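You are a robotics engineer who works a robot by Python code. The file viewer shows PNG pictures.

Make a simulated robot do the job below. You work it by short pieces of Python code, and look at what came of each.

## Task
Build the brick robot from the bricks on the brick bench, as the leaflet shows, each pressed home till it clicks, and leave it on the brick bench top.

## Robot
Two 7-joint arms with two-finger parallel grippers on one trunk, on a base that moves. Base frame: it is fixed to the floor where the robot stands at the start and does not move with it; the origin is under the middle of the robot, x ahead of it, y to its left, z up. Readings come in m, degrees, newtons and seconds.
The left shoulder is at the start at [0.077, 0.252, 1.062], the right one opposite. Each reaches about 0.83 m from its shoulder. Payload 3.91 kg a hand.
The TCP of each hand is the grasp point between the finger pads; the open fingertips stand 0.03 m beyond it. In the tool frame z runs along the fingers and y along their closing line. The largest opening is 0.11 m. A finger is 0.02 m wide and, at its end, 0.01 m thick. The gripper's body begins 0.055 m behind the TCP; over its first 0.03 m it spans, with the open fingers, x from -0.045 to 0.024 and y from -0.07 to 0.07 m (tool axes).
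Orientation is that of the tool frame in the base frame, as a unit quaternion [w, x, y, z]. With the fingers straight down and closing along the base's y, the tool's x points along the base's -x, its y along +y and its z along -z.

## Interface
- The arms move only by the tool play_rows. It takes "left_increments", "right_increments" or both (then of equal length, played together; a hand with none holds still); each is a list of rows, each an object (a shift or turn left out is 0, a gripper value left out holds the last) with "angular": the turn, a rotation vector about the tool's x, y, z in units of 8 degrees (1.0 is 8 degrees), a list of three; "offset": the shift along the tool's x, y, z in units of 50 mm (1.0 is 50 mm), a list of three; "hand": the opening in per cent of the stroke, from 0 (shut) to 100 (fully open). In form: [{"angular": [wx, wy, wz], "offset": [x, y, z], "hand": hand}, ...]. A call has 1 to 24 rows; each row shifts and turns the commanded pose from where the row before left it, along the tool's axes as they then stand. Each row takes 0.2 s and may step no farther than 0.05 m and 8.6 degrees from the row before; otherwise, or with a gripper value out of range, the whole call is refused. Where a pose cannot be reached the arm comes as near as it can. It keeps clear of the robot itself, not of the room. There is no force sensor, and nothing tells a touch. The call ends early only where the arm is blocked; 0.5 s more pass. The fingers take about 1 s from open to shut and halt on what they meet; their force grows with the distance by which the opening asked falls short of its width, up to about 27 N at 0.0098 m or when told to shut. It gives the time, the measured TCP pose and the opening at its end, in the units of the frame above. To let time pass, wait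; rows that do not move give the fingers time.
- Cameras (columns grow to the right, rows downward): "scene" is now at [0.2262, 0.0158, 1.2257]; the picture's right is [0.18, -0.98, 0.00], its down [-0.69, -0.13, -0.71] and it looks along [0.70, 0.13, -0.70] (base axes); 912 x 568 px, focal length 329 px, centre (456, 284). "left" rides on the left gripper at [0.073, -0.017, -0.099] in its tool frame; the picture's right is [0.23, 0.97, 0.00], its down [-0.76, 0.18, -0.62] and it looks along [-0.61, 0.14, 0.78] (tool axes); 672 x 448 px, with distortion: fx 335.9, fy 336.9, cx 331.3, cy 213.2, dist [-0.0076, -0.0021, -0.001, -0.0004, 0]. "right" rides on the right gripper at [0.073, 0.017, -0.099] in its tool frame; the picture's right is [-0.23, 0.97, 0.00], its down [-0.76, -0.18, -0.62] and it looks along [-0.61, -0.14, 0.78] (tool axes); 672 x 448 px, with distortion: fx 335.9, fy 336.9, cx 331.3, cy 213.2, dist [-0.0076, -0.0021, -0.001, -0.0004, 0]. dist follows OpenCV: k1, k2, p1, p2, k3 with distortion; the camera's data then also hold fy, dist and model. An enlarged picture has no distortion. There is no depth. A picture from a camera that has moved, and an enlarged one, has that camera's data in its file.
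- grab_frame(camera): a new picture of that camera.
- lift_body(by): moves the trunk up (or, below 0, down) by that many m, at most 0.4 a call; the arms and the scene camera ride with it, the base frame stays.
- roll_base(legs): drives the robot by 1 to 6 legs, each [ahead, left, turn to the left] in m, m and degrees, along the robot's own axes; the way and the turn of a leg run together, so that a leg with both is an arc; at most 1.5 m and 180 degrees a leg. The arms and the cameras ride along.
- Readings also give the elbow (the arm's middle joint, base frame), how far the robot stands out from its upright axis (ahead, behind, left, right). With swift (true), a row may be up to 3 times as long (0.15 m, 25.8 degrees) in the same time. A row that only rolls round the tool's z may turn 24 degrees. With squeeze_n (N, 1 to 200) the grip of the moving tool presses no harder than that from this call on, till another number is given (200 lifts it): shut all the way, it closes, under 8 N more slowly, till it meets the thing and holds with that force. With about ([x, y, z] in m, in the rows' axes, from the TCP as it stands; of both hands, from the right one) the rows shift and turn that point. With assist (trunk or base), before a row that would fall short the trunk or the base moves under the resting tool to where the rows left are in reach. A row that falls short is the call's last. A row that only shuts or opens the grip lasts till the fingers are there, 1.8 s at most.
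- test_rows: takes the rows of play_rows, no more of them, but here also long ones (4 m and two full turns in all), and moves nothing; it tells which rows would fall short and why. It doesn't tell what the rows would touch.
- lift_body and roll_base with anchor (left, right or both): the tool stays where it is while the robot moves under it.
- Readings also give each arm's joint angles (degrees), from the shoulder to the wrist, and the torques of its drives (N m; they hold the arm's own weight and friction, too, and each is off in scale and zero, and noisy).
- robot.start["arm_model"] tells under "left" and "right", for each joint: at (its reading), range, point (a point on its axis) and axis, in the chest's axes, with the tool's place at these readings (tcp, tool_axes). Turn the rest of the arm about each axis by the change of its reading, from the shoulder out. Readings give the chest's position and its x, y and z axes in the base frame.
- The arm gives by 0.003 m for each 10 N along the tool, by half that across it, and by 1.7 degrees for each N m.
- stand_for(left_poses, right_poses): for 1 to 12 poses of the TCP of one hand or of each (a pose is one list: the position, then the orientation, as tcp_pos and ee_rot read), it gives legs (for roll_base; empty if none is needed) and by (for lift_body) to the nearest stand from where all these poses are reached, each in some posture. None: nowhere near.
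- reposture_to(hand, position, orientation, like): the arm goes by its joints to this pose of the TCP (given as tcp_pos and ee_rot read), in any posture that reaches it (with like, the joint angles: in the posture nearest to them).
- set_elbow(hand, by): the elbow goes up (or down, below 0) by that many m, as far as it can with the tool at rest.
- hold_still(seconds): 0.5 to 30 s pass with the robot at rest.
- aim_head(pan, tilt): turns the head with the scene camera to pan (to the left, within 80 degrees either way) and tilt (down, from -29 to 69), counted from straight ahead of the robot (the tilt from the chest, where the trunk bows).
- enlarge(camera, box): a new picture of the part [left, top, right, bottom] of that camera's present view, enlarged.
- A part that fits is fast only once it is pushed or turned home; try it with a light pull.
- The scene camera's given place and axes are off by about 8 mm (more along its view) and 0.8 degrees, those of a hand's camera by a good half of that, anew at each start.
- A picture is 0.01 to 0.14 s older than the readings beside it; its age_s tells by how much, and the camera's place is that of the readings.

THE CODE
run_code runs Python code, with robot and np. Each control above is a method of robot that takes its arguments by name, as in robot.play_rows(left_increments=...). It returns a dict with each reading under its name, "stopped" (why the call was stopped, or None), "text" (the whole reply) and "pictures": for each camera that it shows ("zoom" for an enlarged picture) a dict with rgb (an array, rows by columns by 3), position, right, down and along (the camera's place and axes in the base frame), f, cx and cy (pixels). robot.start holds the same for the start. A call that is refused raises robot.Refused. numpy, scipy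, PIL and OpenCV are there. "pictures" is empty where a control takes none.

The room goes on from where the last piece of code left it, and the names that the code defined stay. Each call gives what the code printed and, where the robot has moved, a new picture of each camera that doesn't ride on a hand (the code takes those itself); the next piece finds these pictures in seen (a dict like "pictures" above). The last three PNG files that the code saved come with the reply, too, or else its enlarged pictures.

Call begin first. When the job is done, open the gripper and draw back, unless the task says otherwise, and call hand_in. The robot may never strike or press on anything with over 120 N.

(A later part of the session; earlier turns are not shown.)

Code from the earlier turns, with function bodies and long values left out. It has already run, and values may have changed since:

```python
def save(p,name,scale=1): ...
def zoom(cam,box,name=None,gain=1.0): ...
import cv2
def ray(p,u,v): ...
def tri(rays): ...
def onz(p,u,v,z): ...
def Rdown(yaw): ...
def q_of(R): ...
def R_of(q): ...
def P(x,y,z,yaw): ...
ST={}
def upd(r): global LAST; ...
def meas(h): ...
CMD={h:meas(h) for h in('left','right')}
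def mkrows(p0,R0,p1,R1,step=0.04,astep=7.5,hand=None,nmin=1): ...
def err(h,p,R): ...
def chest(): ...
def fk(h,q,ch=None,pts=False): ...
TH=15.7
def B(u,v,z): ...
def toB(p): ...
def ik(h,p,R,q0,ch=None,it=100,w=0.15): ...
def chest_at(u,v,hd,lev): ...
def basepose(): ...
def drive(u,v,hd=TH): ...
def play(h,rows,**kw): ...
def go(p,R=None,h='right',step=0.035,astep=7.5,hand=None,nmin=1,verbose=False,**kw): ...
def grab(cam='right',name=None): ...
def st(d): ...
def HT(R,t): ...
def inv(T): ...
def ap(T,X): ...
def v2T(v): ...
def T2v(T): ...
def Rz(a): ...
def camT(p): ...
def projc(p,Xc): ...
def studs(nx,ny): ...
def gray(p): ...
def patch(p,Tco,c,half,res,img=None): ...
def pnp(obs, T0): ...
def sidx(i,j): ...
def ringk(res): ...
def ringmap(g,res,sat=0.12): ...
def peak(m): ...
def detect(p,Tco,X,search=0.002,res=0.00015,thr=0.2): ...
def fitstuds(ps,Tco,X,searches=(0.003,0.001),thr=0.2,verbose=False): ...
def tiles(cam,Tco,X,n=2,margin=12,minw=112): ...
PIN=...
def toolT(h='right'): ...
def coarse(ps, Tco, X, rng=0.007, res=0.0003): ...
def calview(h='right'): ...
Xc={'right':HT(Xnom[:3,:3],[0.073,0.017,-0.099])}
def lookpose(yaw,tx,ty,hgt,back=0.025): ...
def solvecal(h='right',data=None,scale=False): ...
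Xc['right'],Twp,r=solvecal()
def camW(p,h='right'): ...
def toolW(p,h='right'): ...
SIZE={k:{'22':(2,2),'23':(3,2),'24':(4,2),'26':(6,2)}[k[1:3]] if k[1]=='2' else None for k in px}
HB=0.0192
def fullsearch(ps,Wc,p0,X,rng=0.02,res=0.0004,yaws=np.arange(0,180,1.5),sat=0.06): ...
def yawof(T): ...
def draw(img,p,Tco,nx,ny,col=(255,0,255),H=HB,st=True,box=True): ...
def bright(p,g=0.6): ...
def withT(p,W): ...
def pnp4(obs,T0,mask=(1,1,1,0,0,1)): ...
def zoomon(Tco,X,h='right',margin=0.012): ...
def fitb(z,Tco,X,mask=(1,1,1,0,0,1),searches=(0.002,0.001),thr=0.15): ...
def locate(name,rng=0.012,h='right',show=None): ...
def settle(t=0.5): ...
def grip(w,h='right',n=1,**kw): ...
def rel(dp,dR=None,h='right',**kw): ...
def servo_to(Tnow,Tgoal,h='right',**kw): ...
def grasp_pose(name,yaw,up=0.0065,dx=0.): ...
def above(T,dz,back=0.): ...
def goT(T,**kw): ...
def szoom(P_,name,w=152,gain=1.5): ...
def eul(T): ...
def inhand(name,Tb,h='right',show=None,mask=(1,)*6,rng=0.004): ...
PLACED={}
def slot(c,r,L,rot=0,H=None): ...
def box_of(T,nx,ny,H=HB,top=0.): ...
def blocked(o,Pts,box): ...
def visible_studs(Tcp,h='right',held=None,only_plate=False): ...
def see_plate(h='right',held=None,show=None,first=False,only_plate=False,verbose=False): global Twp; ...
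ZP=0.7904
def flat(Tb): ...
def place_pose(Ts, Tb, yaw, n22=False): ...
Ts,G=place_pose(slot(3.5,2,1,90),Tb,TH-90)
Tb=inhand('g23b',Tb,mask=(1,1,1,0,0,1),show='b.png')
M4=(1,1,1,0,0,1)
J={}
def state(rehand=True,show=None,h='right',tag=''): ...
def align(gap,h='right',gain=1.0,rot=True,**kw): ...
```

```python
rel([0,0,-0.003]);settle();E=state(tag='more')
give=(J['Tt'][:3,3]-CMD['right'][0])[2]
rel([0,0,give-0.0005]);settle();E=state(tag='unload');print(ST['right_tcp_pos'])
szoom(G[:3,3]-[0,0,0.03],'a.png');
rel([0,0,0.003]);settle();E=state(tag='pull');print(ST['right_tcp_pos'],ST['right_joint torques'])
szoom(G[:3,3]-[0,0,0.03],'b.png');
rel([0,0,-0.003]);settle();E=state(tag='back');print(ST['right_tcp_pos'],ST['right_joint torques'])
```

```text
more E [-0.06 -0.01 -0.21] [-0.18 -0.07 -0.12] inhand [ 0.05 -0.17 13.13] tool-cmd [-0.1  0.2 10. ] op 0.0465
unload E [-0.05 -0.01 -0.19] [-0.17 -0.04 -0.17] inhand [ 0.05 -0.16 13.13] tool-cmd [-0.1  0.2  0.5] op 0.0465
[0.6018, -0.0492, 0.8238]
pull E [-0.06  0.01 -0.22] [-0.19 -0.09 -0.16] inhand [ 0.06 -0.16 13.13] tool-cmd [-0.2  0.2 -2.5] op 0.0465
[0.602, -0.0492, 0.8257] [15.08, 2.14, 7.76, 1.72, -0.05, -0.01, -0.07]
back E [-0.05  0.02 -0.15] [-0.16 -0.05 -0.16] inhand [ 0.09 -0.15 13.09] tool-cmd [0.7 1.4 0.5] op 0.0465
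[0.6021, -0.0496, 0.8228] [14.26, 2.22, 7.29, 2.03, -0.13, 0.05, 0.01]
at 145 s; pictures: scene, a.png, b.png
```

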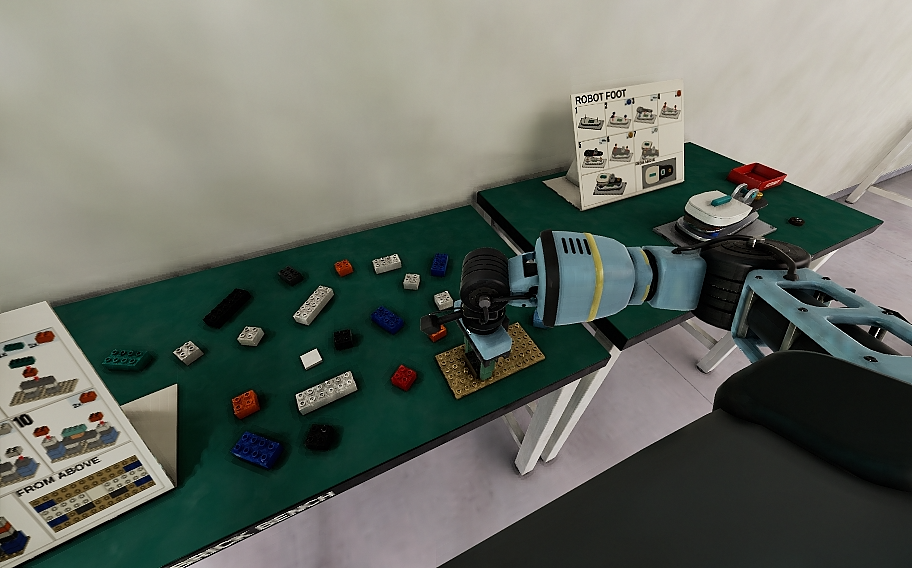

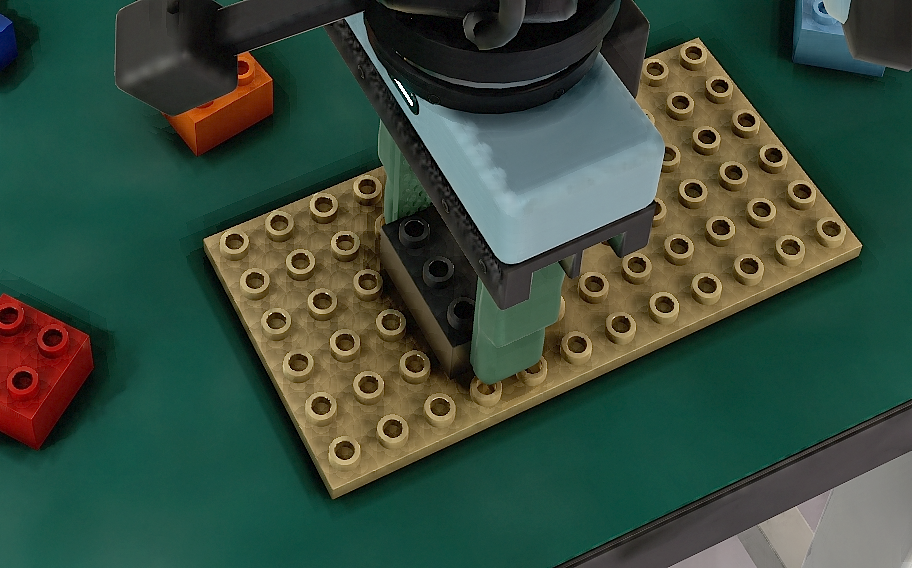

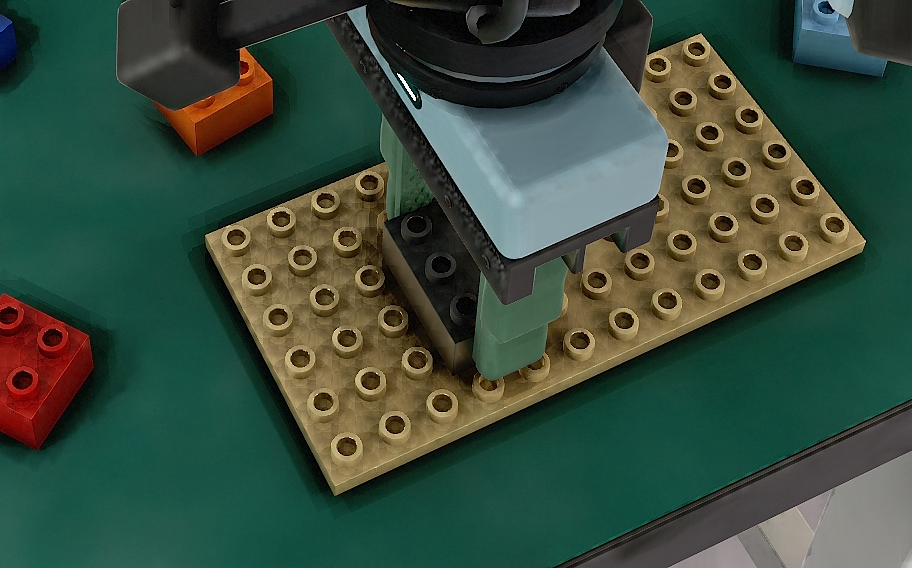

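```python
import io,contextlib
def quiet(f,*a,**k):
    with contextlib.redirect_stdout(io.StringIO()): return f(*a,**k)
def release(extra=0.014,h='right',lift=0.03):
    name=J['name'];w=ST[h+'_opening']
    grip(w+0.004,h);grip(w+extra,h);settle()
    PLACED[name]=(J['Ts'],*SIZE[name],0.0064 if name=='tile' else HB)
    rel([0,0,lift],h=h,step=0.012);settle()
def check(name,h='right',show=None):
    Ts,nx,ny,H=PLACED[name]
    Tp=see_plate(h,first=True,only_plate=False)
    Tco=inv(Xc[h])@Tp@Ts;X=studs(nx,ny);z=zoomon(Tco,X,h,0.012)
    Tco2,n,rms=fitb(z,Tco,X);E=inv(Tco)@Tco2
    print('check',name,(E[:3,3]*1000).round(2),'yaw %.2f n %d rms %.2f'%(yawof(E),n,rms))
    if show: im=bright(z);draw(im,z,Tco,nx,ny);save(im,show)
def transit(yaw,z=1.0,du=0.45,dv=-0.2,h='right'):
    p,hd=basepose();p0,R0=CMD[h]
    if p0[2]<z-0.01: go([p0[0],p0[1],z],R0,h)
    turn_to(p+Rz(hd)@np.array([du,dv,z]),yaw,h)
YAW={'right':TH-90}
def curyaw(h='right'):
    R=CMD[h][1];a=np.degrees(np.arctan2(-R[1,0],-R[0,0]))
    return a+360*round((YAW[h]-a)/360)
def turn_to(p,yaw,h='right',**kw):
    y0=curyaw(h);n=int(np.ceil(abs(yaw-y0)/120+1e-6));p0=CMD[h][0]
    for i in range(1,n+1):
        y=y0+(yaw-y0)*i/n;go(p0+(np.array(p)-p0)*i/n,Rdown(y),h,**kw);YAW[h]=y
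def reach(p,yaw,base,hd=TH):
    q,e,m,el=ik('right',p,Rdown(yaw),[100,30,-88,95,-100,85,float(np.clip(-30-(yaw-(TH-90)),-170,170))],chest_at(*base,hd,1),60)
    print('ik',q.round(0),'err %.4f margin %.0f'%(e,m),'elbow',toB(el).round(2));return e<1e-3 and m>5
def approach(name,yaw,base,width,up=0.0065,dx=0.,hd=TH,tdu=0.45,tdv=-0.2):
    G=grasp_pose(name,yaw,up,dx);assert reach(G[:3,3],yaw,base,hd) and reach(G[:3,3]+[0,0,0.15],yaw,base,hd)
    if np.linalg.norm(toB(basepose()[0])[:2]-base)>0.03 or abs(basepose()[1]-hd)>3:
        transit(yaw,du=tdu,dv=tdv);drive(*base,hd)
    else:
        p0,R0=CMD['right'];go([p0[0],p0[1],1.0],R0)
    turn_to([G[0,3],G[1,3],0.99],yaw,hand=min(100,(width+0.02)/0.11*100))
    goT(above(G,0.055));settle()
def grasp(name,yaw,width,up=0.0065,dx=0.,show='a.png'):
    Tb,Tt=locate(name)
    servo_to(Tt,above(grasp_pose(name,yaw,up,dx),0.02),step=0.02);settle()
    Tb,Tt=locate(name,rng=0.004)
    servo_to(Tt,grasp_pose(name,yaw,up,dx),step=0.01);settle()
    for i in range(4):
        Tb,Tt=quiet(locate,name,rng=0.004);G=grasp_pose(name,yaw,up,dx);d=G[:3,3]-Tt[:3,3]
        if np.abs(d).max()<0.0006 or i==3: break
        rel(d*0.7);settle()
    print('grasp off',(d*1000).round(1))
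    grip(width+0.004);w=grip(0.);settle();print('opening',ST['right_opening'])
    assert abs(ST['right_opening']-width+0.0015)<0.002
    rel([0,0,0.02],step=0.01);settle()
    Tb=inhand(name,flat(Tb),mask=M4,show=show)
    J.clear();J.update(name=name,Tb=Tb)
    rel([0,0,0.10])
def hover(Ts,yaw,base=(0.1,0.0),n22=False,gap=0.025):
    if np.linalg.norm(toB(basepose()[0])[:2]-base)>0.03 or abs(basepose()[1]-TH)>3:
        transit(curyaw());drive(*base)
    else:
        p0,R0=CMD['right'];go([p0[0],p0[1],1.0],R0)
    J['Ts'],G=place_pose(Ts,J['Tb'],yaw,n22)
    turn_to([G[0,3],G[1,3],max(1.0,G[2,3]+0.05)],yaw)
    goT(above(G,gap+0.02));settle()
    see_plate(held=(J['Tb'],SIZE[J['name']]),first=True,verbose=True,show='b.png')
    state(tag='high');align(gap,step=0.015);state(tag='hover')
def insert(maxgive=0.016,extra=0.003):
    align(0.010,step=0.01);state(tag='10')
    align(0.006,gain=0.7);E=state(tag='6')
    for i in range(6):
        if np.abs(E[:2,3]).max()<0.0005 and E[2,3]<0.0068: break
        align(0.0058,gain=0.55,rot=False);E=state(tag='6b')
    align(0.0028,gain=0.5,rot=False);E=state(tag='3')
    return press(maxgive,extra)
def givez(): return (J['Tt'][:3,3]-CMD['right'][0])[2]
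def press(maxgive=0.016,extra=0.003):
    z0=J['Tb'][2,3];ok=False
    for i in range(12):
        rel([0,0,-0.0025]);settle();E=state(tag='p%d'%i)
        if E[2,3]<0.0003: ok=True;break
        if givez()>maxgive or z0-J['Tb'][2,3]>0.002 or (givez()>0.004 and E[2,3]>0.0036): break
    if ok: rel([0,0,-extra]);settle();E=state(tag='more')
    rel([0,0,givez()-0.0007],step=0.005);settle();E=state(tag='unload')
    return ok and E[2,3]<0.0004
release();check('g23b',show='b.png')
approach('g23a',TH-60.7,(0.31,0.25),0.048)
grab('right','c.png');
```

```text
check g23b [-0.    0.22  0.17] yaw -0.05 n 6 rms 0.16
ik [100.  10. -92.  39. -95.  77. -89.] err 0.0000 margin 33 elbow [ 0.69 -0.03  1.08]
ik [116.  15. -95.  51. -86.  88. -84.] err 0.0000 margin 27 elbow [ 0.7  -0.06  1.17]
base [0.3072 0.2569] 15.7
at 158 s; pictures: scene, b.png, c.png
```

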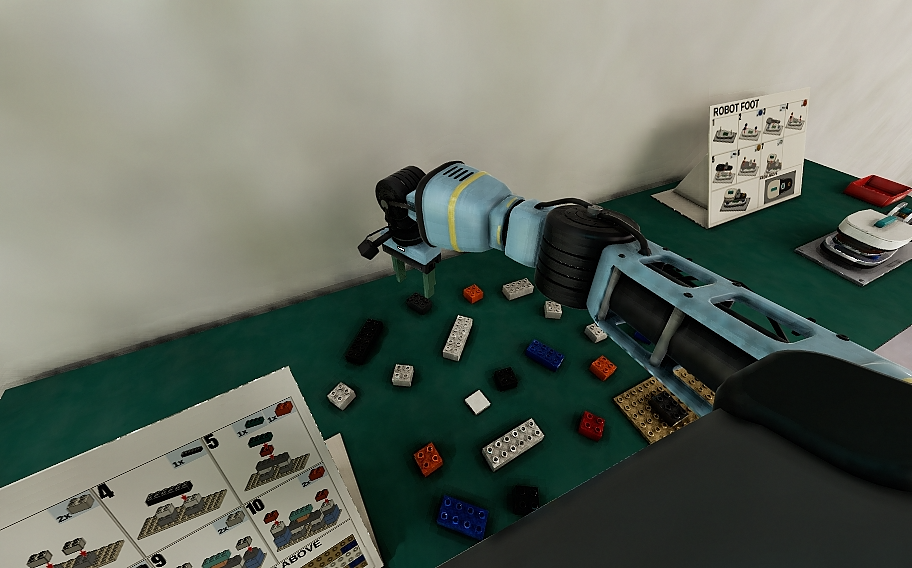

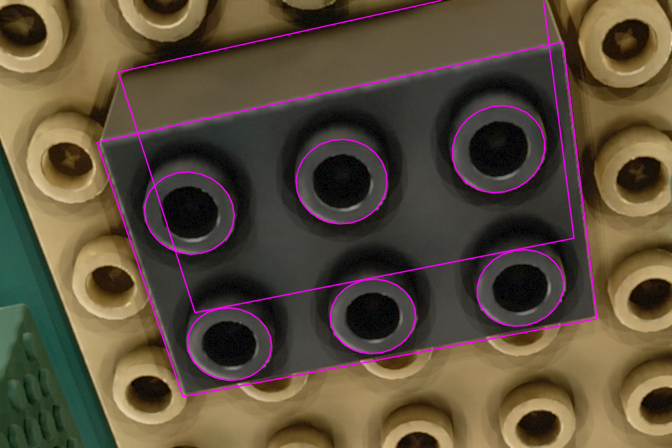

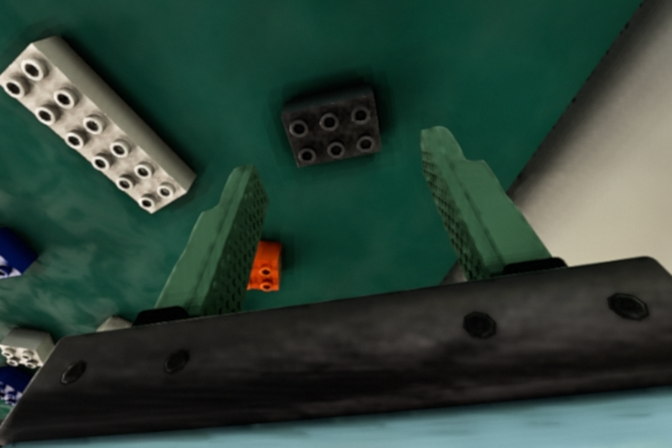

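```python
grasp('g23a',TH-60.7,0.048)
hover(slot(7.5,2,1,90),TH-90)
szoom(J['Tt'][:3,3]-[0,0,0.04],'c.png');
```

```text
loc g23a d [ 0.4 -0.8  0.3] z 0.8035 yaw 29.26 n 6 rms 0.05 sc 0.96
loc g23a d [-0.4  0.9  0.2] z 0.8037 yaw 29.22 n 6 rms 0.18 sc 0.95
grasp off [ 0.  -0.2 -0.3]
opening 0.0466
inhand [-0.16 -0.08 13.66] [ -0.    0.  -89.8] n 6 rms 0.47
base [0.0969 0.0021] 15.1
plate n 19 / 19 rms 0.49 d [ 0.9 -0.1 -0. ] [  0.05  -0.25 -72.13]
plate n 19 / 19 rms 0.48 d [ 0.9 -0.1 -0. ] [  0.04  -0.25 -72.13]
high E [ 0.03 -0.1  45.34] [ 0.24  0.22 -0.01] inhand [-0.2  -0.13 13.68] tool-cmd [ 0.2 -0.1  0.4] op 0.0466
hover E [ 0.11  0.04 23.97] [ 0.03 -0.28 -0.04] inhand [-0.19 -0.13 13.66] tool-cmd [ 0.2 -0.  -0.7] op 0.0466
at 177 s; pictures: scene, a.png, b.png, c.png
```

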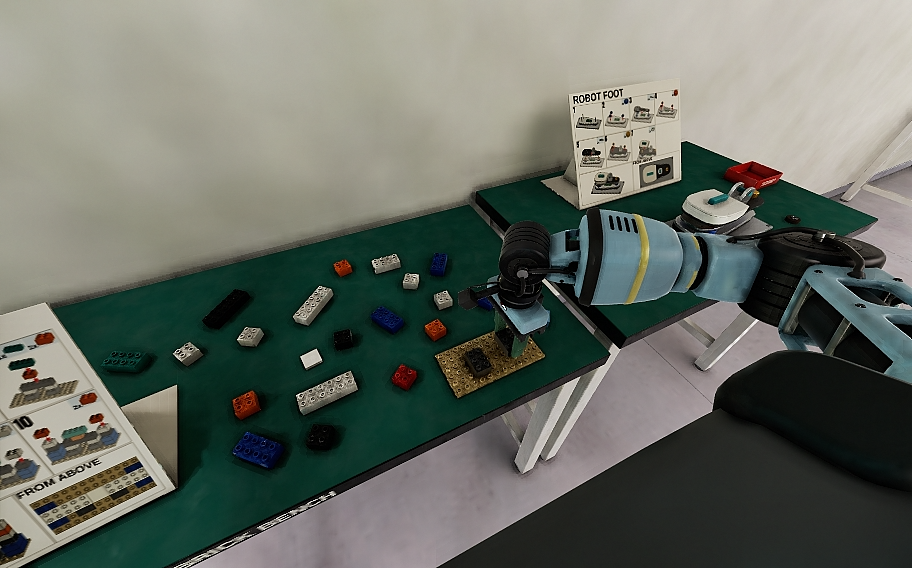

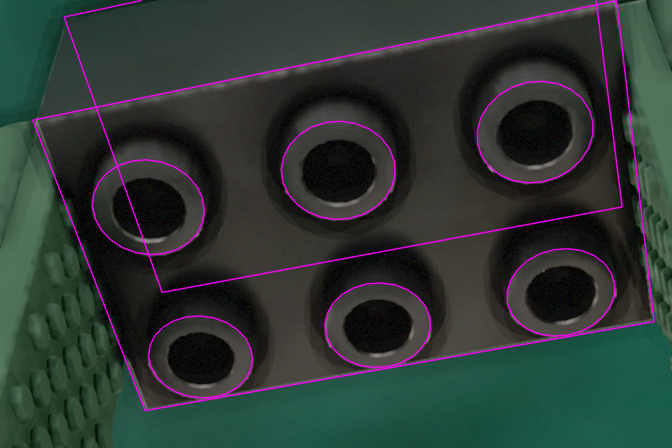

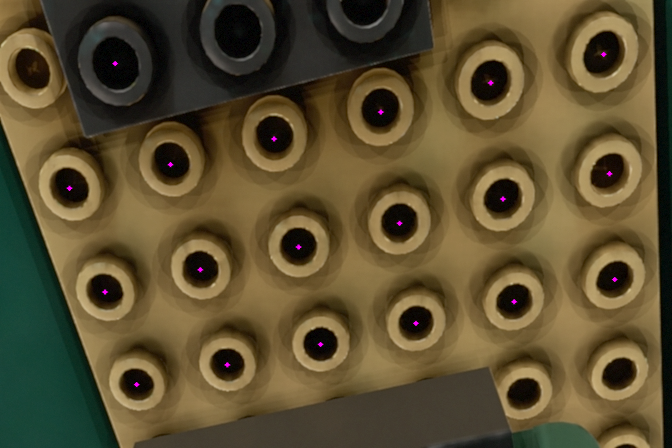

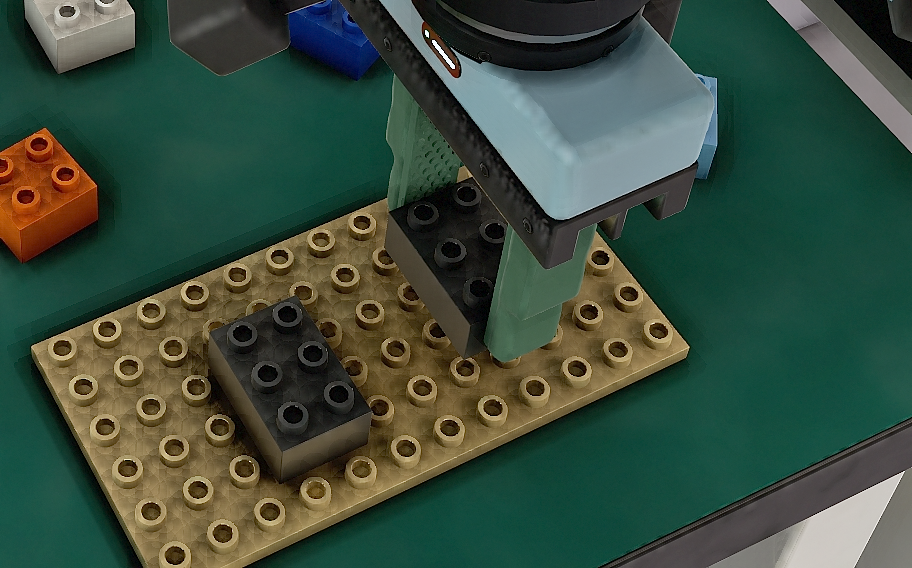

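```python
def see_plate(h='right',held=None,show=None,first=False,only_plate=False,verbose=False):
    global Twp
    T0=inv(toolT(h)@Xc[h])@Twp
    X,own=visible_studs(T0,h,held,only_plate)
    p=PIN[h];uv=projc(p,ap(T0,X));lo=np.clip(uv.min(0)-22,0,None);hi=np.minimum(uv.max(0)+22,[672,448])
    ps=[zoom(h,[int(lo[0]),int(lo[1]),int(hi[0]),int(hi[1])])]
    T0=inv(camW(ps[0],h))@Twp
    if first and (own==-1).sum()>3: T0,sc=coarse(ps,T0,X[own==-1],rng=0.007)
    for s_ in(0.003,0.001):
        k,uv,sc=detect(ps[0],T0,X,s_,thr=0.45)
        if len(k)<4: raise RuntimeError('few plate studs')
        T0,res=pnp4([(ps[0],X[k],uv)],T0)
    W=camW(ps[0],h)@T0
    if verbose or res.std()>0.6 or len(k)<8: print('plate n',len(k),'/',len(X),'rms %.2f'%res.std(),'d',((W[:3,3]-Twp[:3,3])*1000).round(1),eul(W).round(2))
    Twp=HT(Rz(yawof(W)),[W[0,3],W[1,3],ZP]) if np.linalg.norm(W[:2,3]-Twp[:2,3])>0.0015 or abs(yawof(W)-yawof(Twp))>0.3 else Twp
    if show:
        im=bright(ps[0],0.7)
        for u in uv: cv2.circle(im,(int(u[0]*16),int(u[1]*16)),32,(255,0,255),-1,cv2.LINE_AA,4)
        save(im,show)
    return Xc[h]@T0
state()
ok=insert();print(ok)
if ok:
    release();check('g23a',show='a.png')
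szoom(Twp[:3,3],'c.png');
```

```text
E [ 0.1   0.19 24.01] [-0.22 -0.3  -0.01] inhand [-0.2  -0.13 13.69] tool-cmd [ 0.1  0.2 -0.6] op 0.0466
10 E [ 0.55 -0.01 10.5 ] [-0.05  0.17 -0.01] inhand [-0.19 -0.13 13.69] tool-cmd [ 0.7  0.3 -0.1] op 0.0466
6 E [0.53 0.06 6.52] [-0.06  0.26 -0.04] inhand [-0.17 -0.12 13.65] tool-cmd [1.  0.5 0.4] op 0.0466
6b E [0.49 0.05 5.49] [-0.08  0.2  -0.03] inhand [-0.16 -0.12 13.64] tool-cmd [1.3 0.6 0. ] op 0.0466
3 E [ 0.06 -0.14  3.2 ] [-0.03  0.13 -0.03] inhand [-0.16 -0.12 13.64] tool-cmd [1.2 0.4 0.4] op 0.0466
p0 E [ 0.03 -0.1   2.72] [-0.25  0.05 -0.01] inhand [-0.17 -0.12 13.66] tool-cmd [1.1 0.5 2.5] op 0.0466
p1 E [ 0.01 -0.1   2.47] [-0.26  0.02 -0.02] inhand [-0.18 -0.12 13.68] tool-cmd [1.1 0.5 4.8] op 0.0466
p2 E [ 0.09 -0.1   2.3 ] [-0.02  0.23 -0.02] inhand [-0.14 -0.13 13.62] tool-cmd [-0.1 -0.6  7. ] op 0.0466
p3 E [-0.05 -0.1  -0.44] [-0.15 -0.17 -0.01] inhand [-0.17 -0.14 13.65] tool-cmd [-0.3 -0.6  6.8] op 0.0466
more E [-0.05 -0.09 -0.42] [-0.13 -0.17 -0.03] inhand [-0.15 -0.13 13.62] tool-cmd [-0.3 -0.6  9.8] op 0.0466
unload E [ 0.05 -0.1  -0.39] [-0.13  0.17 -0.07] inhand [-0.16 -0.12 13.63] tool-cmd [-0.1 -0.6  0.7] op 0.0466
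True
check g23a [-0.02  0.15  0.08] yaw -0.03 n 6 rms 0.15
at 191 s; pictures: scene, a.png, c.png
```

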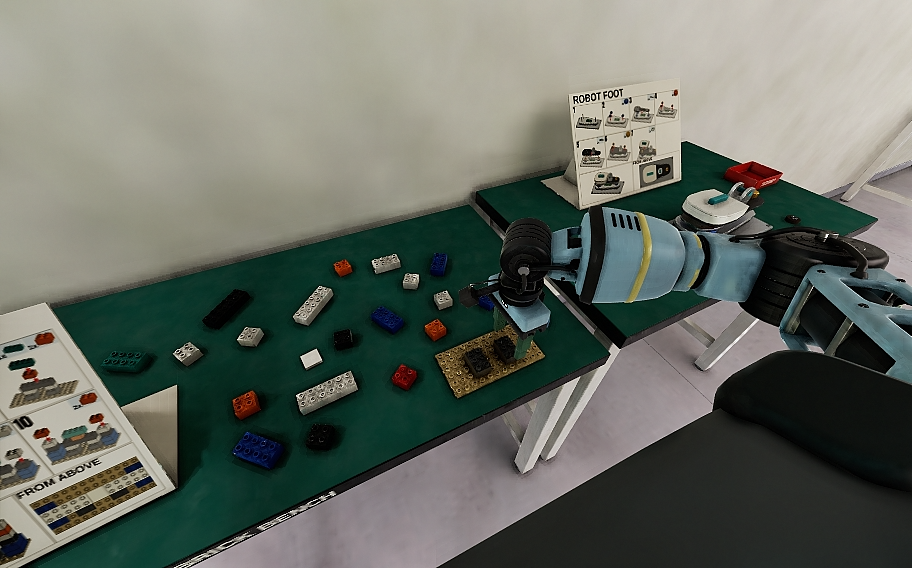

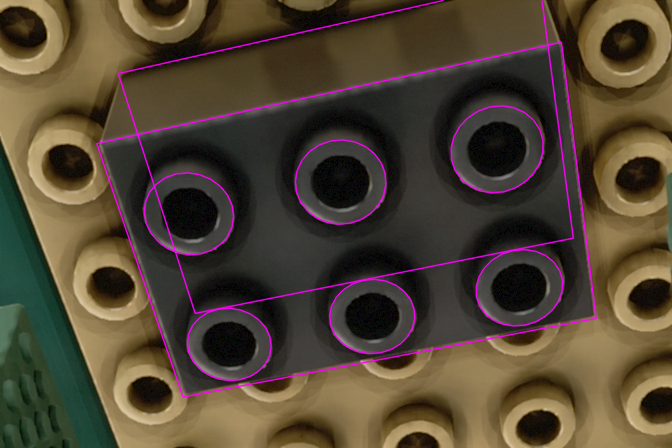

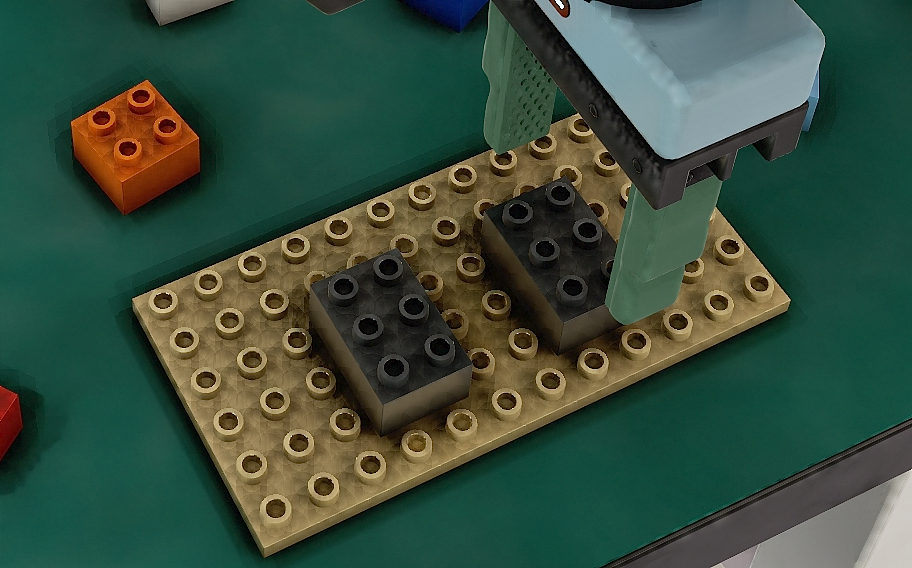

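```python
from scipy.spatial import cKDTree
LFR=np.array([0.5712,0.2865,0.78]);LT=np.array([0.7249,0.2986,1.045]);LBR=np.array([0.7592,0.3054,0.78]);LD=np.array([0.5206-0.5712,0.7056-0.2865,0])
face=np.array([LFR+(LT-LFR)*a+LD*b for a in np.linspace(0,1,50) for b in np.linspace(0,1,70)])
foot=np.array([LFR+(LBR-LFR)*a+LD*b+[0,0,0.004] for a in np.linspace(0,1,30) for b in np.linspace(0,1,70)])
backf=np.array([LBR+(LT-LBR)*a+LD*b for a in np.linspace(0,1,50) for b in np.linspace(0.1,0.9,60)])
LEAF=cKDTree(np.vstack([face,foot,backf]))
def spheres(q,ch=None,h='right'):
    p,R,Pj,A=fk(h,q,ch,True);L=[]
    for t in np.linspace(0,1,9): L.append((Pj[3]*(1-t)+Pj[5]*t,0.062,'fore'));L.append((Pj[1]*(1-t)+Pj[3]*t,0.065,'upper'))
    for z in(-0.14,-0.17,-0.2): L.append((p+R@[0,0,z],0.05,'wrist'))
    for y in np.linspace(-.065,.065,6):
        for x in(-0.03,0.01):
            for z in(-0.07,-0.1): L.append((p+R@[x,y,z],0.02,'body'))
    L.append((p+R@[0.08,0.017,-0.11],0.033,'cam'))
    return L
def clearance(q,ch=None):
    L=spheres(q,ch);C=np.array([toB(x[0]) for x in L]);r=np.array([x[1] for x in L])
    d=LEAF.query(C)[0]-r;w=1.10-C[:,0]-r
    return round(d.min(),3),L[d.argmin()][2],round(w.min(),3)
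def plan(name,yaw,base,hd=TH):
    G=grasp_pose(name,yaw);out=[]
    for dz in(0,0.17):
        ch=chest_at(*base,hd,1)
        q,e,m,el=ik('right',G[:3,3]+[0,0,dz],Rdown(yaw),[100,30,-88,95,-100,85,float(np.clip(-30-(yaw-(hd-90)),-170,170))],ch,60)
        out.append((round(e,3),round(m),q[3].round(),q[6].round(),clearance(q,ch)))
    print(name,round(yaw-TH),base,round(hd-TH),out)
plan('w22d',TH-89.2,(0.1,0));plan('w22c',TH-30.7,(0.2,0.0));plan('w22a',TH-56.2,(0.3,0.25));plan('w22b',TH-29.2,(0.25,0.25));plan('k26',TH-39.7,(0.31,0.3))
for b,hd in[((0.31,0.3),0),((0.31,0.35),0),((0.31,0.25),20),((0.31,0.2),30),((0.31,0.3),30),((0.31,0.25),45)]: plan('green',TH-117.7,b,TH+hd)
approach('w22d',TH-89.2,(0.1,0.0),0.032)
grasp('w22d',TH-89.2,0.032)
hover(slot(3.5,2.5,2),TH-90,n22=True)
szoom(J['Tt'][:3,3]-[0,0,0.04],'c.png');
```

```text
w22d -89 (0.1, 0) 0 [(np.float64(0.0), 39, np.float64(50.0), np.float64(-60.0), (np.float64(0.405), 'cam', np.float64(0.27))), (np.float64(0.0), 26, np.float64(60.0), np.float64(-56.0), (np.float64(0.404), 'cam', np.float64(0.27)))]
w22c -31 (0.2, 0.0) 0 [(np.float64(0.0), 39, np.float64(54.0), np.float64(-112.0), (np.float64(0.386), 'cam', np.float64(0.19))), (np.float64(0.0), 27, np.float64(63.0), np.float64(-108.0), (np.float64(0.384), 'cam', np.float64(0.19)))]
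w22a -56 (0.3, 0.25) 0 [(np.float64(0.0), 24, np.float64(69.0), np.float64(-54.0), (np.float64(0.019), 'cam', np.float64(0.194))), (np.float64(0.0), 26, np.float64(76.0), np.float64(-52.0), (np.float64(0.029), 'body', np.float64(0.194)))]
w22b -29 (0.25, 0.25) 0 [(np.float64(0.0), 38, np.float64(72.0), np.float64(-92.0), (np.float64(0.068), 'cam', np.float64(0.211))), (np.float64(0.0), 29, np.float64(79.0), np.float64(-90.0), (np.float64(0.053), 'cam', np.float64(0.211)))]
k26 -40 (0.31, 0.3) 0 [(np.float64(0.0), 32, np.float64(56.0), np.float64(-92.0), (np.float64(0.107), 'cam', np.float64(0.1))), (np.float64(0.0), 27, np.float64(65.0), np.float64(-89.0), (np.float64(0.117), 'cam', np.float64(0.1)))]
green -118 (0.31, 0.3) 0 [(np.float64(0.0), 12, np.float64(50.0), np.float64(0.0), (np.float64(-0.013), 'fore', np.float64(0.171))), (np.float64(0.0), 15, np.float64(60.0), np.float64(5.0), (np.float64(0.04), 'body', np.float64(0.171)))]
green -118 (0.31, 0.35) 0 [(np.float64(0.0), 22, np.float64(63.0), np.float64(3.0), (np.float64(-0.006), 'fore', np.float64(0.171))), (np.float64(0.0), 25, np.float64(71.0), np.float64(6.0), (np.float64(0.04), 'body', np.float64(0.171)))]
green -118 (0.31, 0.25) 20 [(np.float64(0.0), 36, np.float64(72.0), np.float64(19.0), (np.float64(0.018), 'body', np.float64(0.171))), (np.float64(0.0), 29, np.float64(80.0), np.float64(22.0), (np.float64(0.04), 'body', np.float64(0.171)))]
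green -118 (0.31, 0.2) 30 [(np.float64(0.0), 39, np.float64(76.0), np.float64(25.0), (np.float64(0.018), 'body', np.float64(0.171))), (np.float64(0.0), 28, np.float64(83.0), np.float64(28.0), (np.float64(0.04), 'body', np.float64(0.171)))]
green -118 (0.31, 0.3) 30 [(np.float64(0.0), 38, np.float64(95.0), np.float64(27.0), (np.float64(0.018), 'body', np.float64(0.171))), (np.float64(0.0), 27, np.float64(101.0), np.float64(29.0), (np.float64(0.04), 'body', np.float64(0.171)))]
green -118 (0.31, 0.25) 45 [(np.float64(0.0), 38, np.float64(103.0), np.float64(36.0), (np.float64(0.018), 'body', np.float64(0.171))), (np.float64(0.0), 25, np.float64(110.0), np.float64(37.0), (np.float64(0.04), 'body', np.float64(0.171)))]
ik [100.  20. -92.  50. -96.  76. -60.] err 0.0000 margin 39 elbow [ 0.47 -0.34  1.08]
ik [116.  25. -95.  60. -87.  87. -56.] err 0.0000 margin 28 elbow [ 0.48 -0.36  1.17]
loc w22d d [ 0.1 -0.6  0.7] z 0.8039 yaw 0.92 n 4 rms 0.03 sc 0.93
loc w22d d [-0.4  0.1 -0.2] z 0.8037 yaw 0.86 n 4 rms 0.23 sc 0.91
grasp off [ 0.1 -0.5 -0.2]
opening 0.0307
inhand [-0.32 -0.21 13.15] [  0.     0.   -89.84] n 4 rms 0.69
plate n 28 / 29 rms 0.26 d [-0.1 -0.2  0.3] [  0.     0.   -72.23]
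high E [ 0.21 -0.28 44.8 ] [-0.06  0.35 -0.24] inhand [-0.34 -0.2  13.27] tool-cmd [ 0.3 -0.1 -0.1] op 0.0307
hover E [-0.21 -0.53 24.9 ] [ 0.1  -0.32 -0.21] inhand [-0.34 -0.2  13.26] tool-cmd [ 0.2 -0.8 -0.2] op 0.0307
at 207 s; pictures: scene, a.png, b.png, c.png
```

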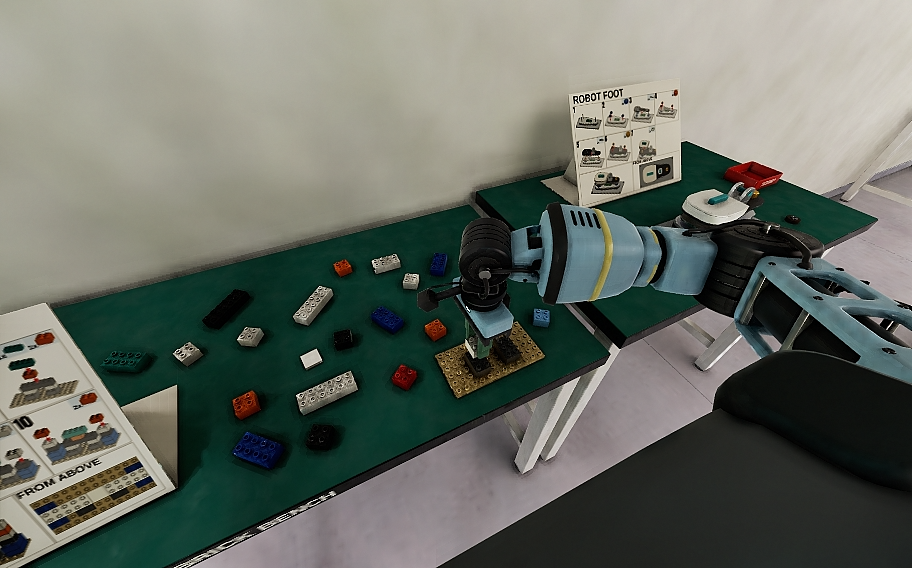

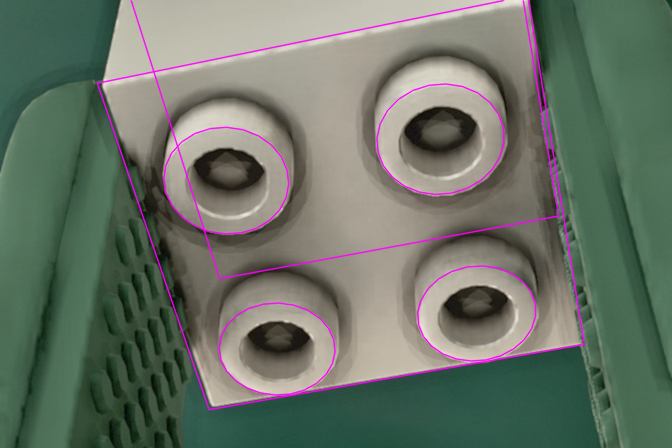

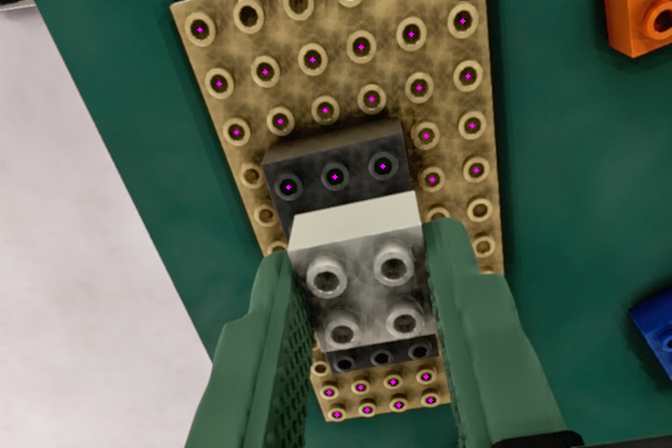

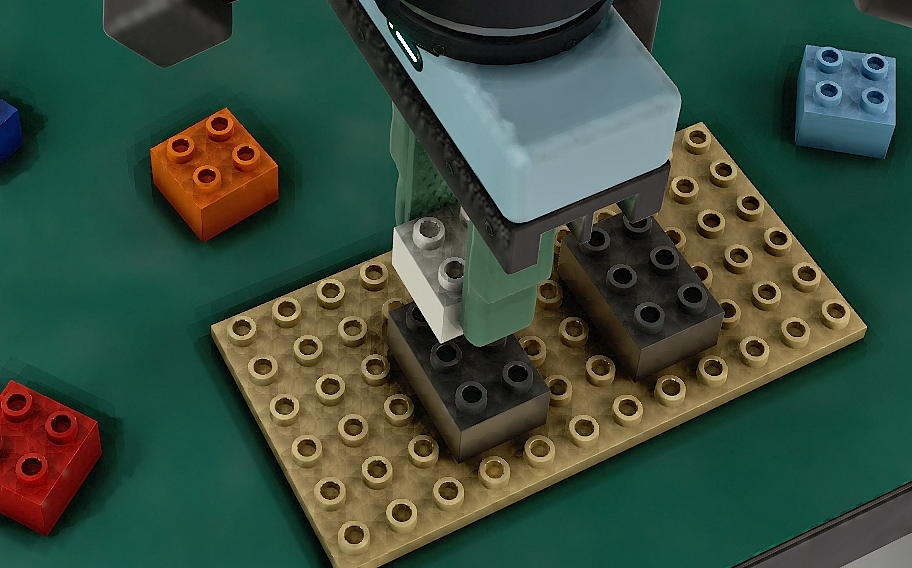

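```python
def finish(show='c.png',**kw):
    ok=insert(**kw);print('home',ok)
    if ok: release();check(J['name'],show='a.png')
    szoom(Twp[:3,3]+[0,0,0.04],show);return ok
if finish():
    approach('w22c',TH-30.7,(0.2,0.0),0.032)
    grasp('w22c',TH-30.7,0.032)
    hover(slot(7.5,2.5,2),TH-90,n22=True)
```

```text
10 E [0.9  0.59 9.51] [-0.01  0.01  0.37] inhand [-0.41 -0.21 13.36] tool-cmd [ 0.9  0.2 -0.6] op 0.0307
6 E [-0.55  0.03  6.58] [-0.05  0.   -0.19] inhand [-0.32 -0.2  13.23] tool-cmd [ 0.2 -0.3 -0.1] op 0.0307
6b E [-0.16  0.96  5.67] [ 0.04 -0.06 -0.2 ] inhand [-0.32 -0.2  13.22] tool-cmd [-0.   0.6 -0.3] op 0.0307
6b E [-0.6  -0.02  5.6 ] [ 0.01  0.03 -0.2 ] inhand [-0.32 -0.2  13.22] tool-cmd [-0.4 -0.  -0.5] op 0.0307
6b E [-0.55  0.08  5.61] [ 0.02  0.02 -0.21] inhand [-0.32 -0.2  13.22] tool-cmd [-0.7  0.  -0.7] op 0.0307
6b E [0.64 0.63 6.65] [-0.02 -0.09 -0.18] inhand [-0.33 -0.2  13.24] tool-cmd [-0.   0.8  0.2] op 0.0307
6b E [0.62 0.28 5.67] [ 0.03  0.   -0.19] inhand [-0.33 -0.2  13.23] tool-cmd [0.3 0.9 0.1] op 0.0307
6b E [ 0.13 -0.62  5.61] [ 0.02  0.03 -0.21] inhand [-0.33 -0.2  13.24] tool-cmd [ 0.4  0.2 -0.1] op 0.0307
3 E [ 0.07 -0.74  4.14] [ 0.15 -0.04 -0.18] inhand [-0.32 -0.2  13.22] tool-cmd [ 0.5 -0.3  1.2] op 0.0307
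p0 E [ 0.09 -0.77  4.11] [ 0.22 -0.04 -0.14] inhand [-0.34 -0.2  13.24] tool-cmd [ 0.5 -0.3  3.7] op 0.0307
p1 E [ 0.1  -0.75  4.  ] [ 0.23 -0.02 -0.09] inhand [-0.36 -0.2  13.26] tool-cmd [ 0.6 -0.3  6.1] op 0.0307
unload E [ 0.08 -0.73  4.18] [ 0.04 -0.01 -0.19] inhand [-0.33 -0.2  13.23] tool-cmd [ 0.5 -0.2  0.8] op 0.0307
home False
at 219 s; pictures: scene, c.png
```

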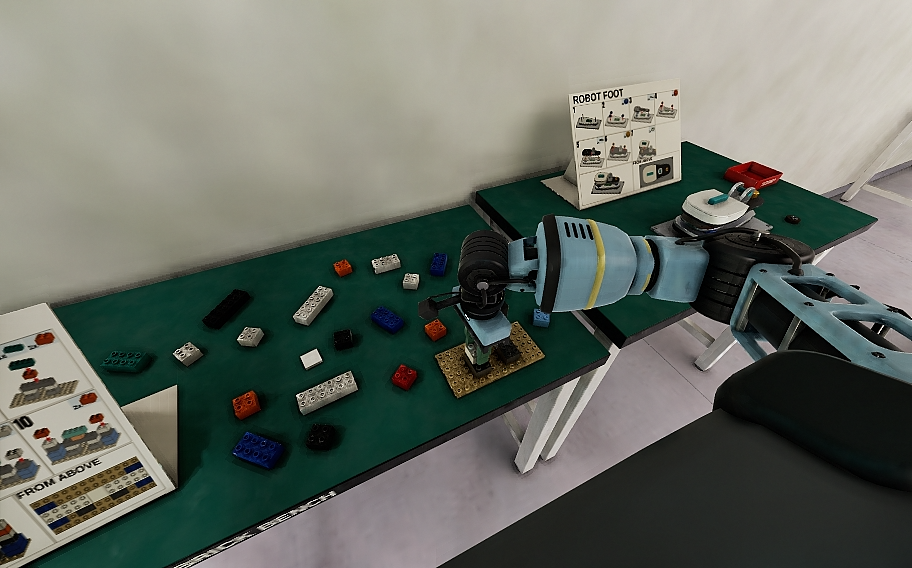

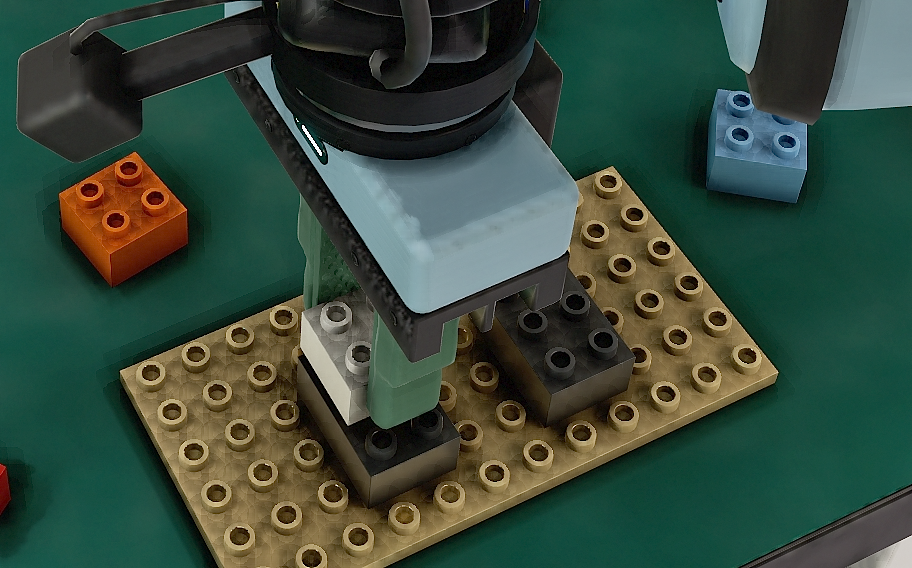

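```python
def lat(E): # world vector that cancels the lateral error
    return (Twp@J['Ts'])[:3,:3]@np.array([-E[0,3],-E[1,3],0])
E=J['E'];print(CMD['right'][0],lat(E)*1000)
rel(lat(E));settle();E=state(tag='slide');print(CMD['right'][0],lat(E)*1000)
if E[2,3]>0.0037:
    rel(lat(E)+[0,0,-0.0005]);settle();E=state(tag='slide');print(CMD['right'][0],lat(E)*1000)
```

```text
[ 0.6095 -0.0461  0.8454] [-0.2955  0.6751  0.    ]
slide E [ 0.13 -0.75  4.2 ] [ 0.05 -0.01 -0.19] inhand [-0.34 -0.2  13.24] tool-cmd [ 0.9 -0.9  0.9] op 0.0307
[ 0.6092 -0.0454  0.8454] [-0.3525  0.6782  0.    ]
slide E [-0.11  0.2   3.56] [-0.03  0.01 -0.19] inhand [-0.31 -0.19 13.19] tool-cmd [ 0.7 -0.8  0.7] op 0.0307
[ 0.6088 -0.0447  0.8449] [ 0.1679 -0.1526  0.    ]
at 221 s; pictures: scene, 568_zoom.png, 571_zoom.png, 572_zoom.png
```

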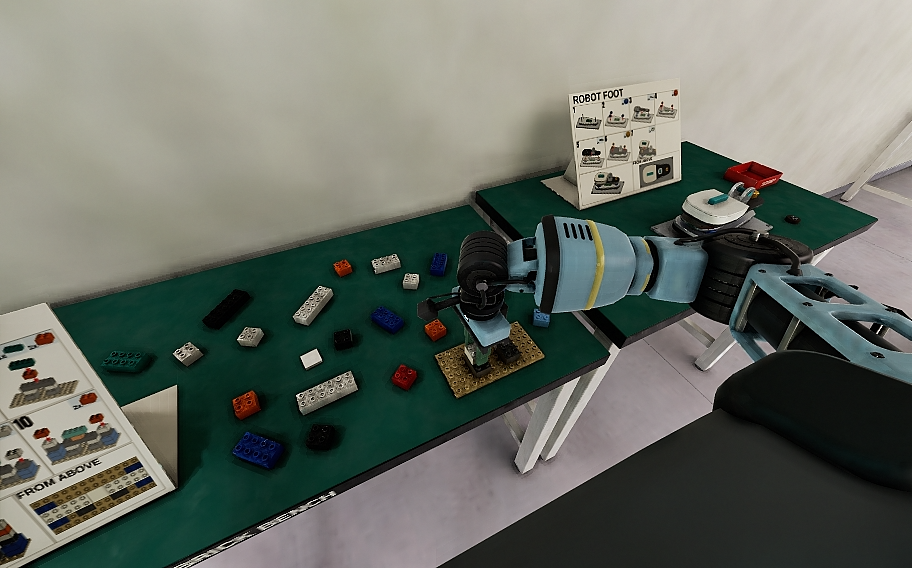

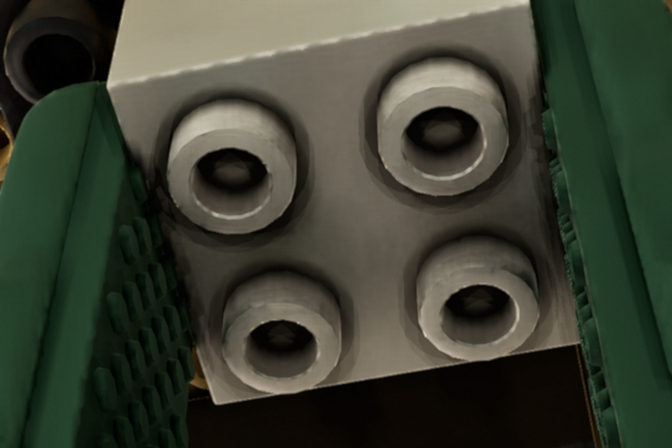

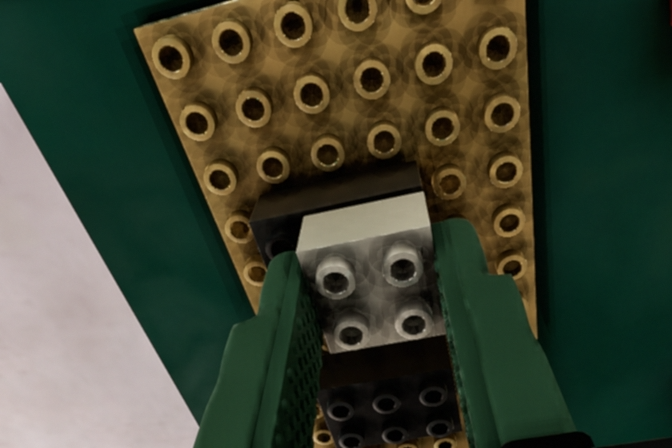

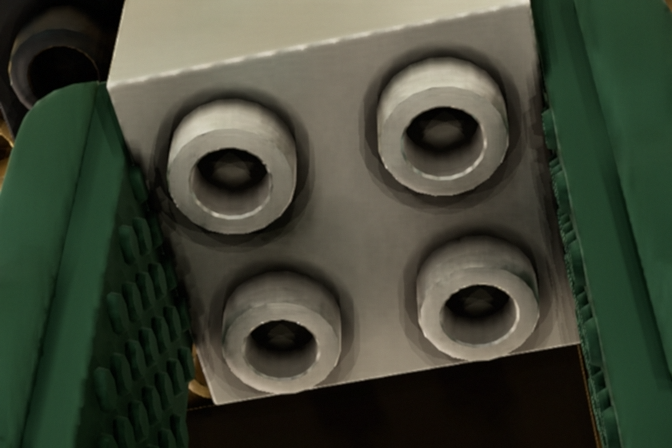

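```python
def insert(maxgive=0.016,extra=0.003):
    align(0.010,step=0.01);state(tag='10')
    align(0.006,gain=0.7,rot=bool(np.abs(eul(J['E'])).max()>0.42));E=state(tag='6')
    for i in range(6):
        d=lat(E)
        if np.abs(d).max()<0.00058 and E[2,3]<0.0072: break
        d[np.abs(d)<0.00058]=0;d[2]=min(0,0.006-E[2,3])
        rel(d*0.8);settle();E=state(tag='6b')
    rel([0,0,0.0034-E[2,3]]);settle();E=state(tag='3')
    J['dz']=0
    for i in range(10):
        if E[2,3]<0.0034 or (E[2,3]<0.0037 and np.abs(E[:2,3]).max()<0.0003): break
        d=lat(E) if np.abs(E[:2,3]).max()>0.00025 else np.zeros(3)
        if np.linalg.norm(d)>0: d*=max(1,0.0005/np.linalg.norm(d))
        if J['dz']<0.0014: d[2]=-0.0005;J['dz']+=0.0005
        elif np.linalg.norm(d)==0: break
        rel(d);settle();E=state(tag='slide')
    return press(maxgive,extra)
ok=press();print(ok)
if ok:
    release();check(J['name']);szoom(Twp[:3,3]+[0,0,0.04],'c.png')
    approach('w22c',TH-30.7,(0.2,0.0),0.032)
    grasp('w22c',TH-30.7,0.032)
    hover(slot(7.5,2.5,2),TH-90,n22=True)
```

```text
p0 E [-0.13  0.15  3.21] [ 0.01  0.02 -0.18] inhand [-0.32 -0.19 13.21] tool-cmd [ 0.7 -0.8  2.9] op 0.0307
p1 E [-0.1   0.17  2.87] [-0.06  0.04 -0.18] inhand [-0.32 -0.2  13.21] tool-cmd [ 0.7 -0.8  5. ] op 0.0307
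p2 E [-0.23  0.22  0.97] [-0.09 -0.21 -0.19] inhand [-0.3  -0.19 13.19] tool-cmd [ 0.5 -0.8  5.6] op 0.0307
p3 E [-0.18  0.22  0.04] [-0.05 -0.11 -0.17] inhand [-0.29 -0.18 13.15] tool-cmd [ 0.6 -0.8  7.1] op 0.0307
more E [-0.18  0.26  0.08] [-0.07 -0.14 -0.16] inhand [-0.27 -0.18 13.11] tool-cmd [ 0.6 -0.8 10.1] op 0.0307
unload E [-0.07  0.26  0.05] [-0.12  0.05 -0.19] inhand [-0.27 -0.17 13.11] tool-cmd [ 0.7 -0.7  0.7] op 0.0307
True
check w22d [-0.05  0.41  0.37] yaw -0.21 n 4 rms 0.24
ik [ 101.   18.  -94.   54.  -96.   76. -112.] err 0.0000 margin 39 elbow [ 0.58 -0.33  1.08]
ik [ 116.   22.  -95.   63.  -86.   87. -108.] err 0.0000 margin 28 elbow [ 0.58 -0.35  1.17]
base [ 0.2038 -0.0003] 15.2
loc w22c d [ 0.9 -0.2  0. ] z 0.8032 yaw 59.68 n 4 rms 0.06 sc 0.92
loc w22c d [-0.9  0.6  0.3] z 0.8035 yaw 59.71 n 4 rms 0.24 sc 0.88
grasp off [ 0.5 -0.6  0.3]
opening 0.0303
inhand [-0.44 -0.11 12.04] [ -0.    -0.   -89.89] n 4 rms 0.72
base [0.0965 0.0027] 15.1
plate n 16 / 18 rms 0.40 d [-1.5  0.8  0.7] [  0.     0.   -72.19]
high E [-0.77 -1.05 45.83] [-0.03 -0.06 -0.53] inhand [-0.32 -0.15 11.83] tool-cmd [-1.9 -0.6  0.6] op 0.0303
hover E [ 0.55  0.19 25.18] [-0.16 -0.15  0.01] inhand [-0.36 -0.16 11.88] tool-cmd [-1.4 -0.2  0.8] op 0.0303
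at 255 s; pictures: scene, c.png, a.png, b.png
```

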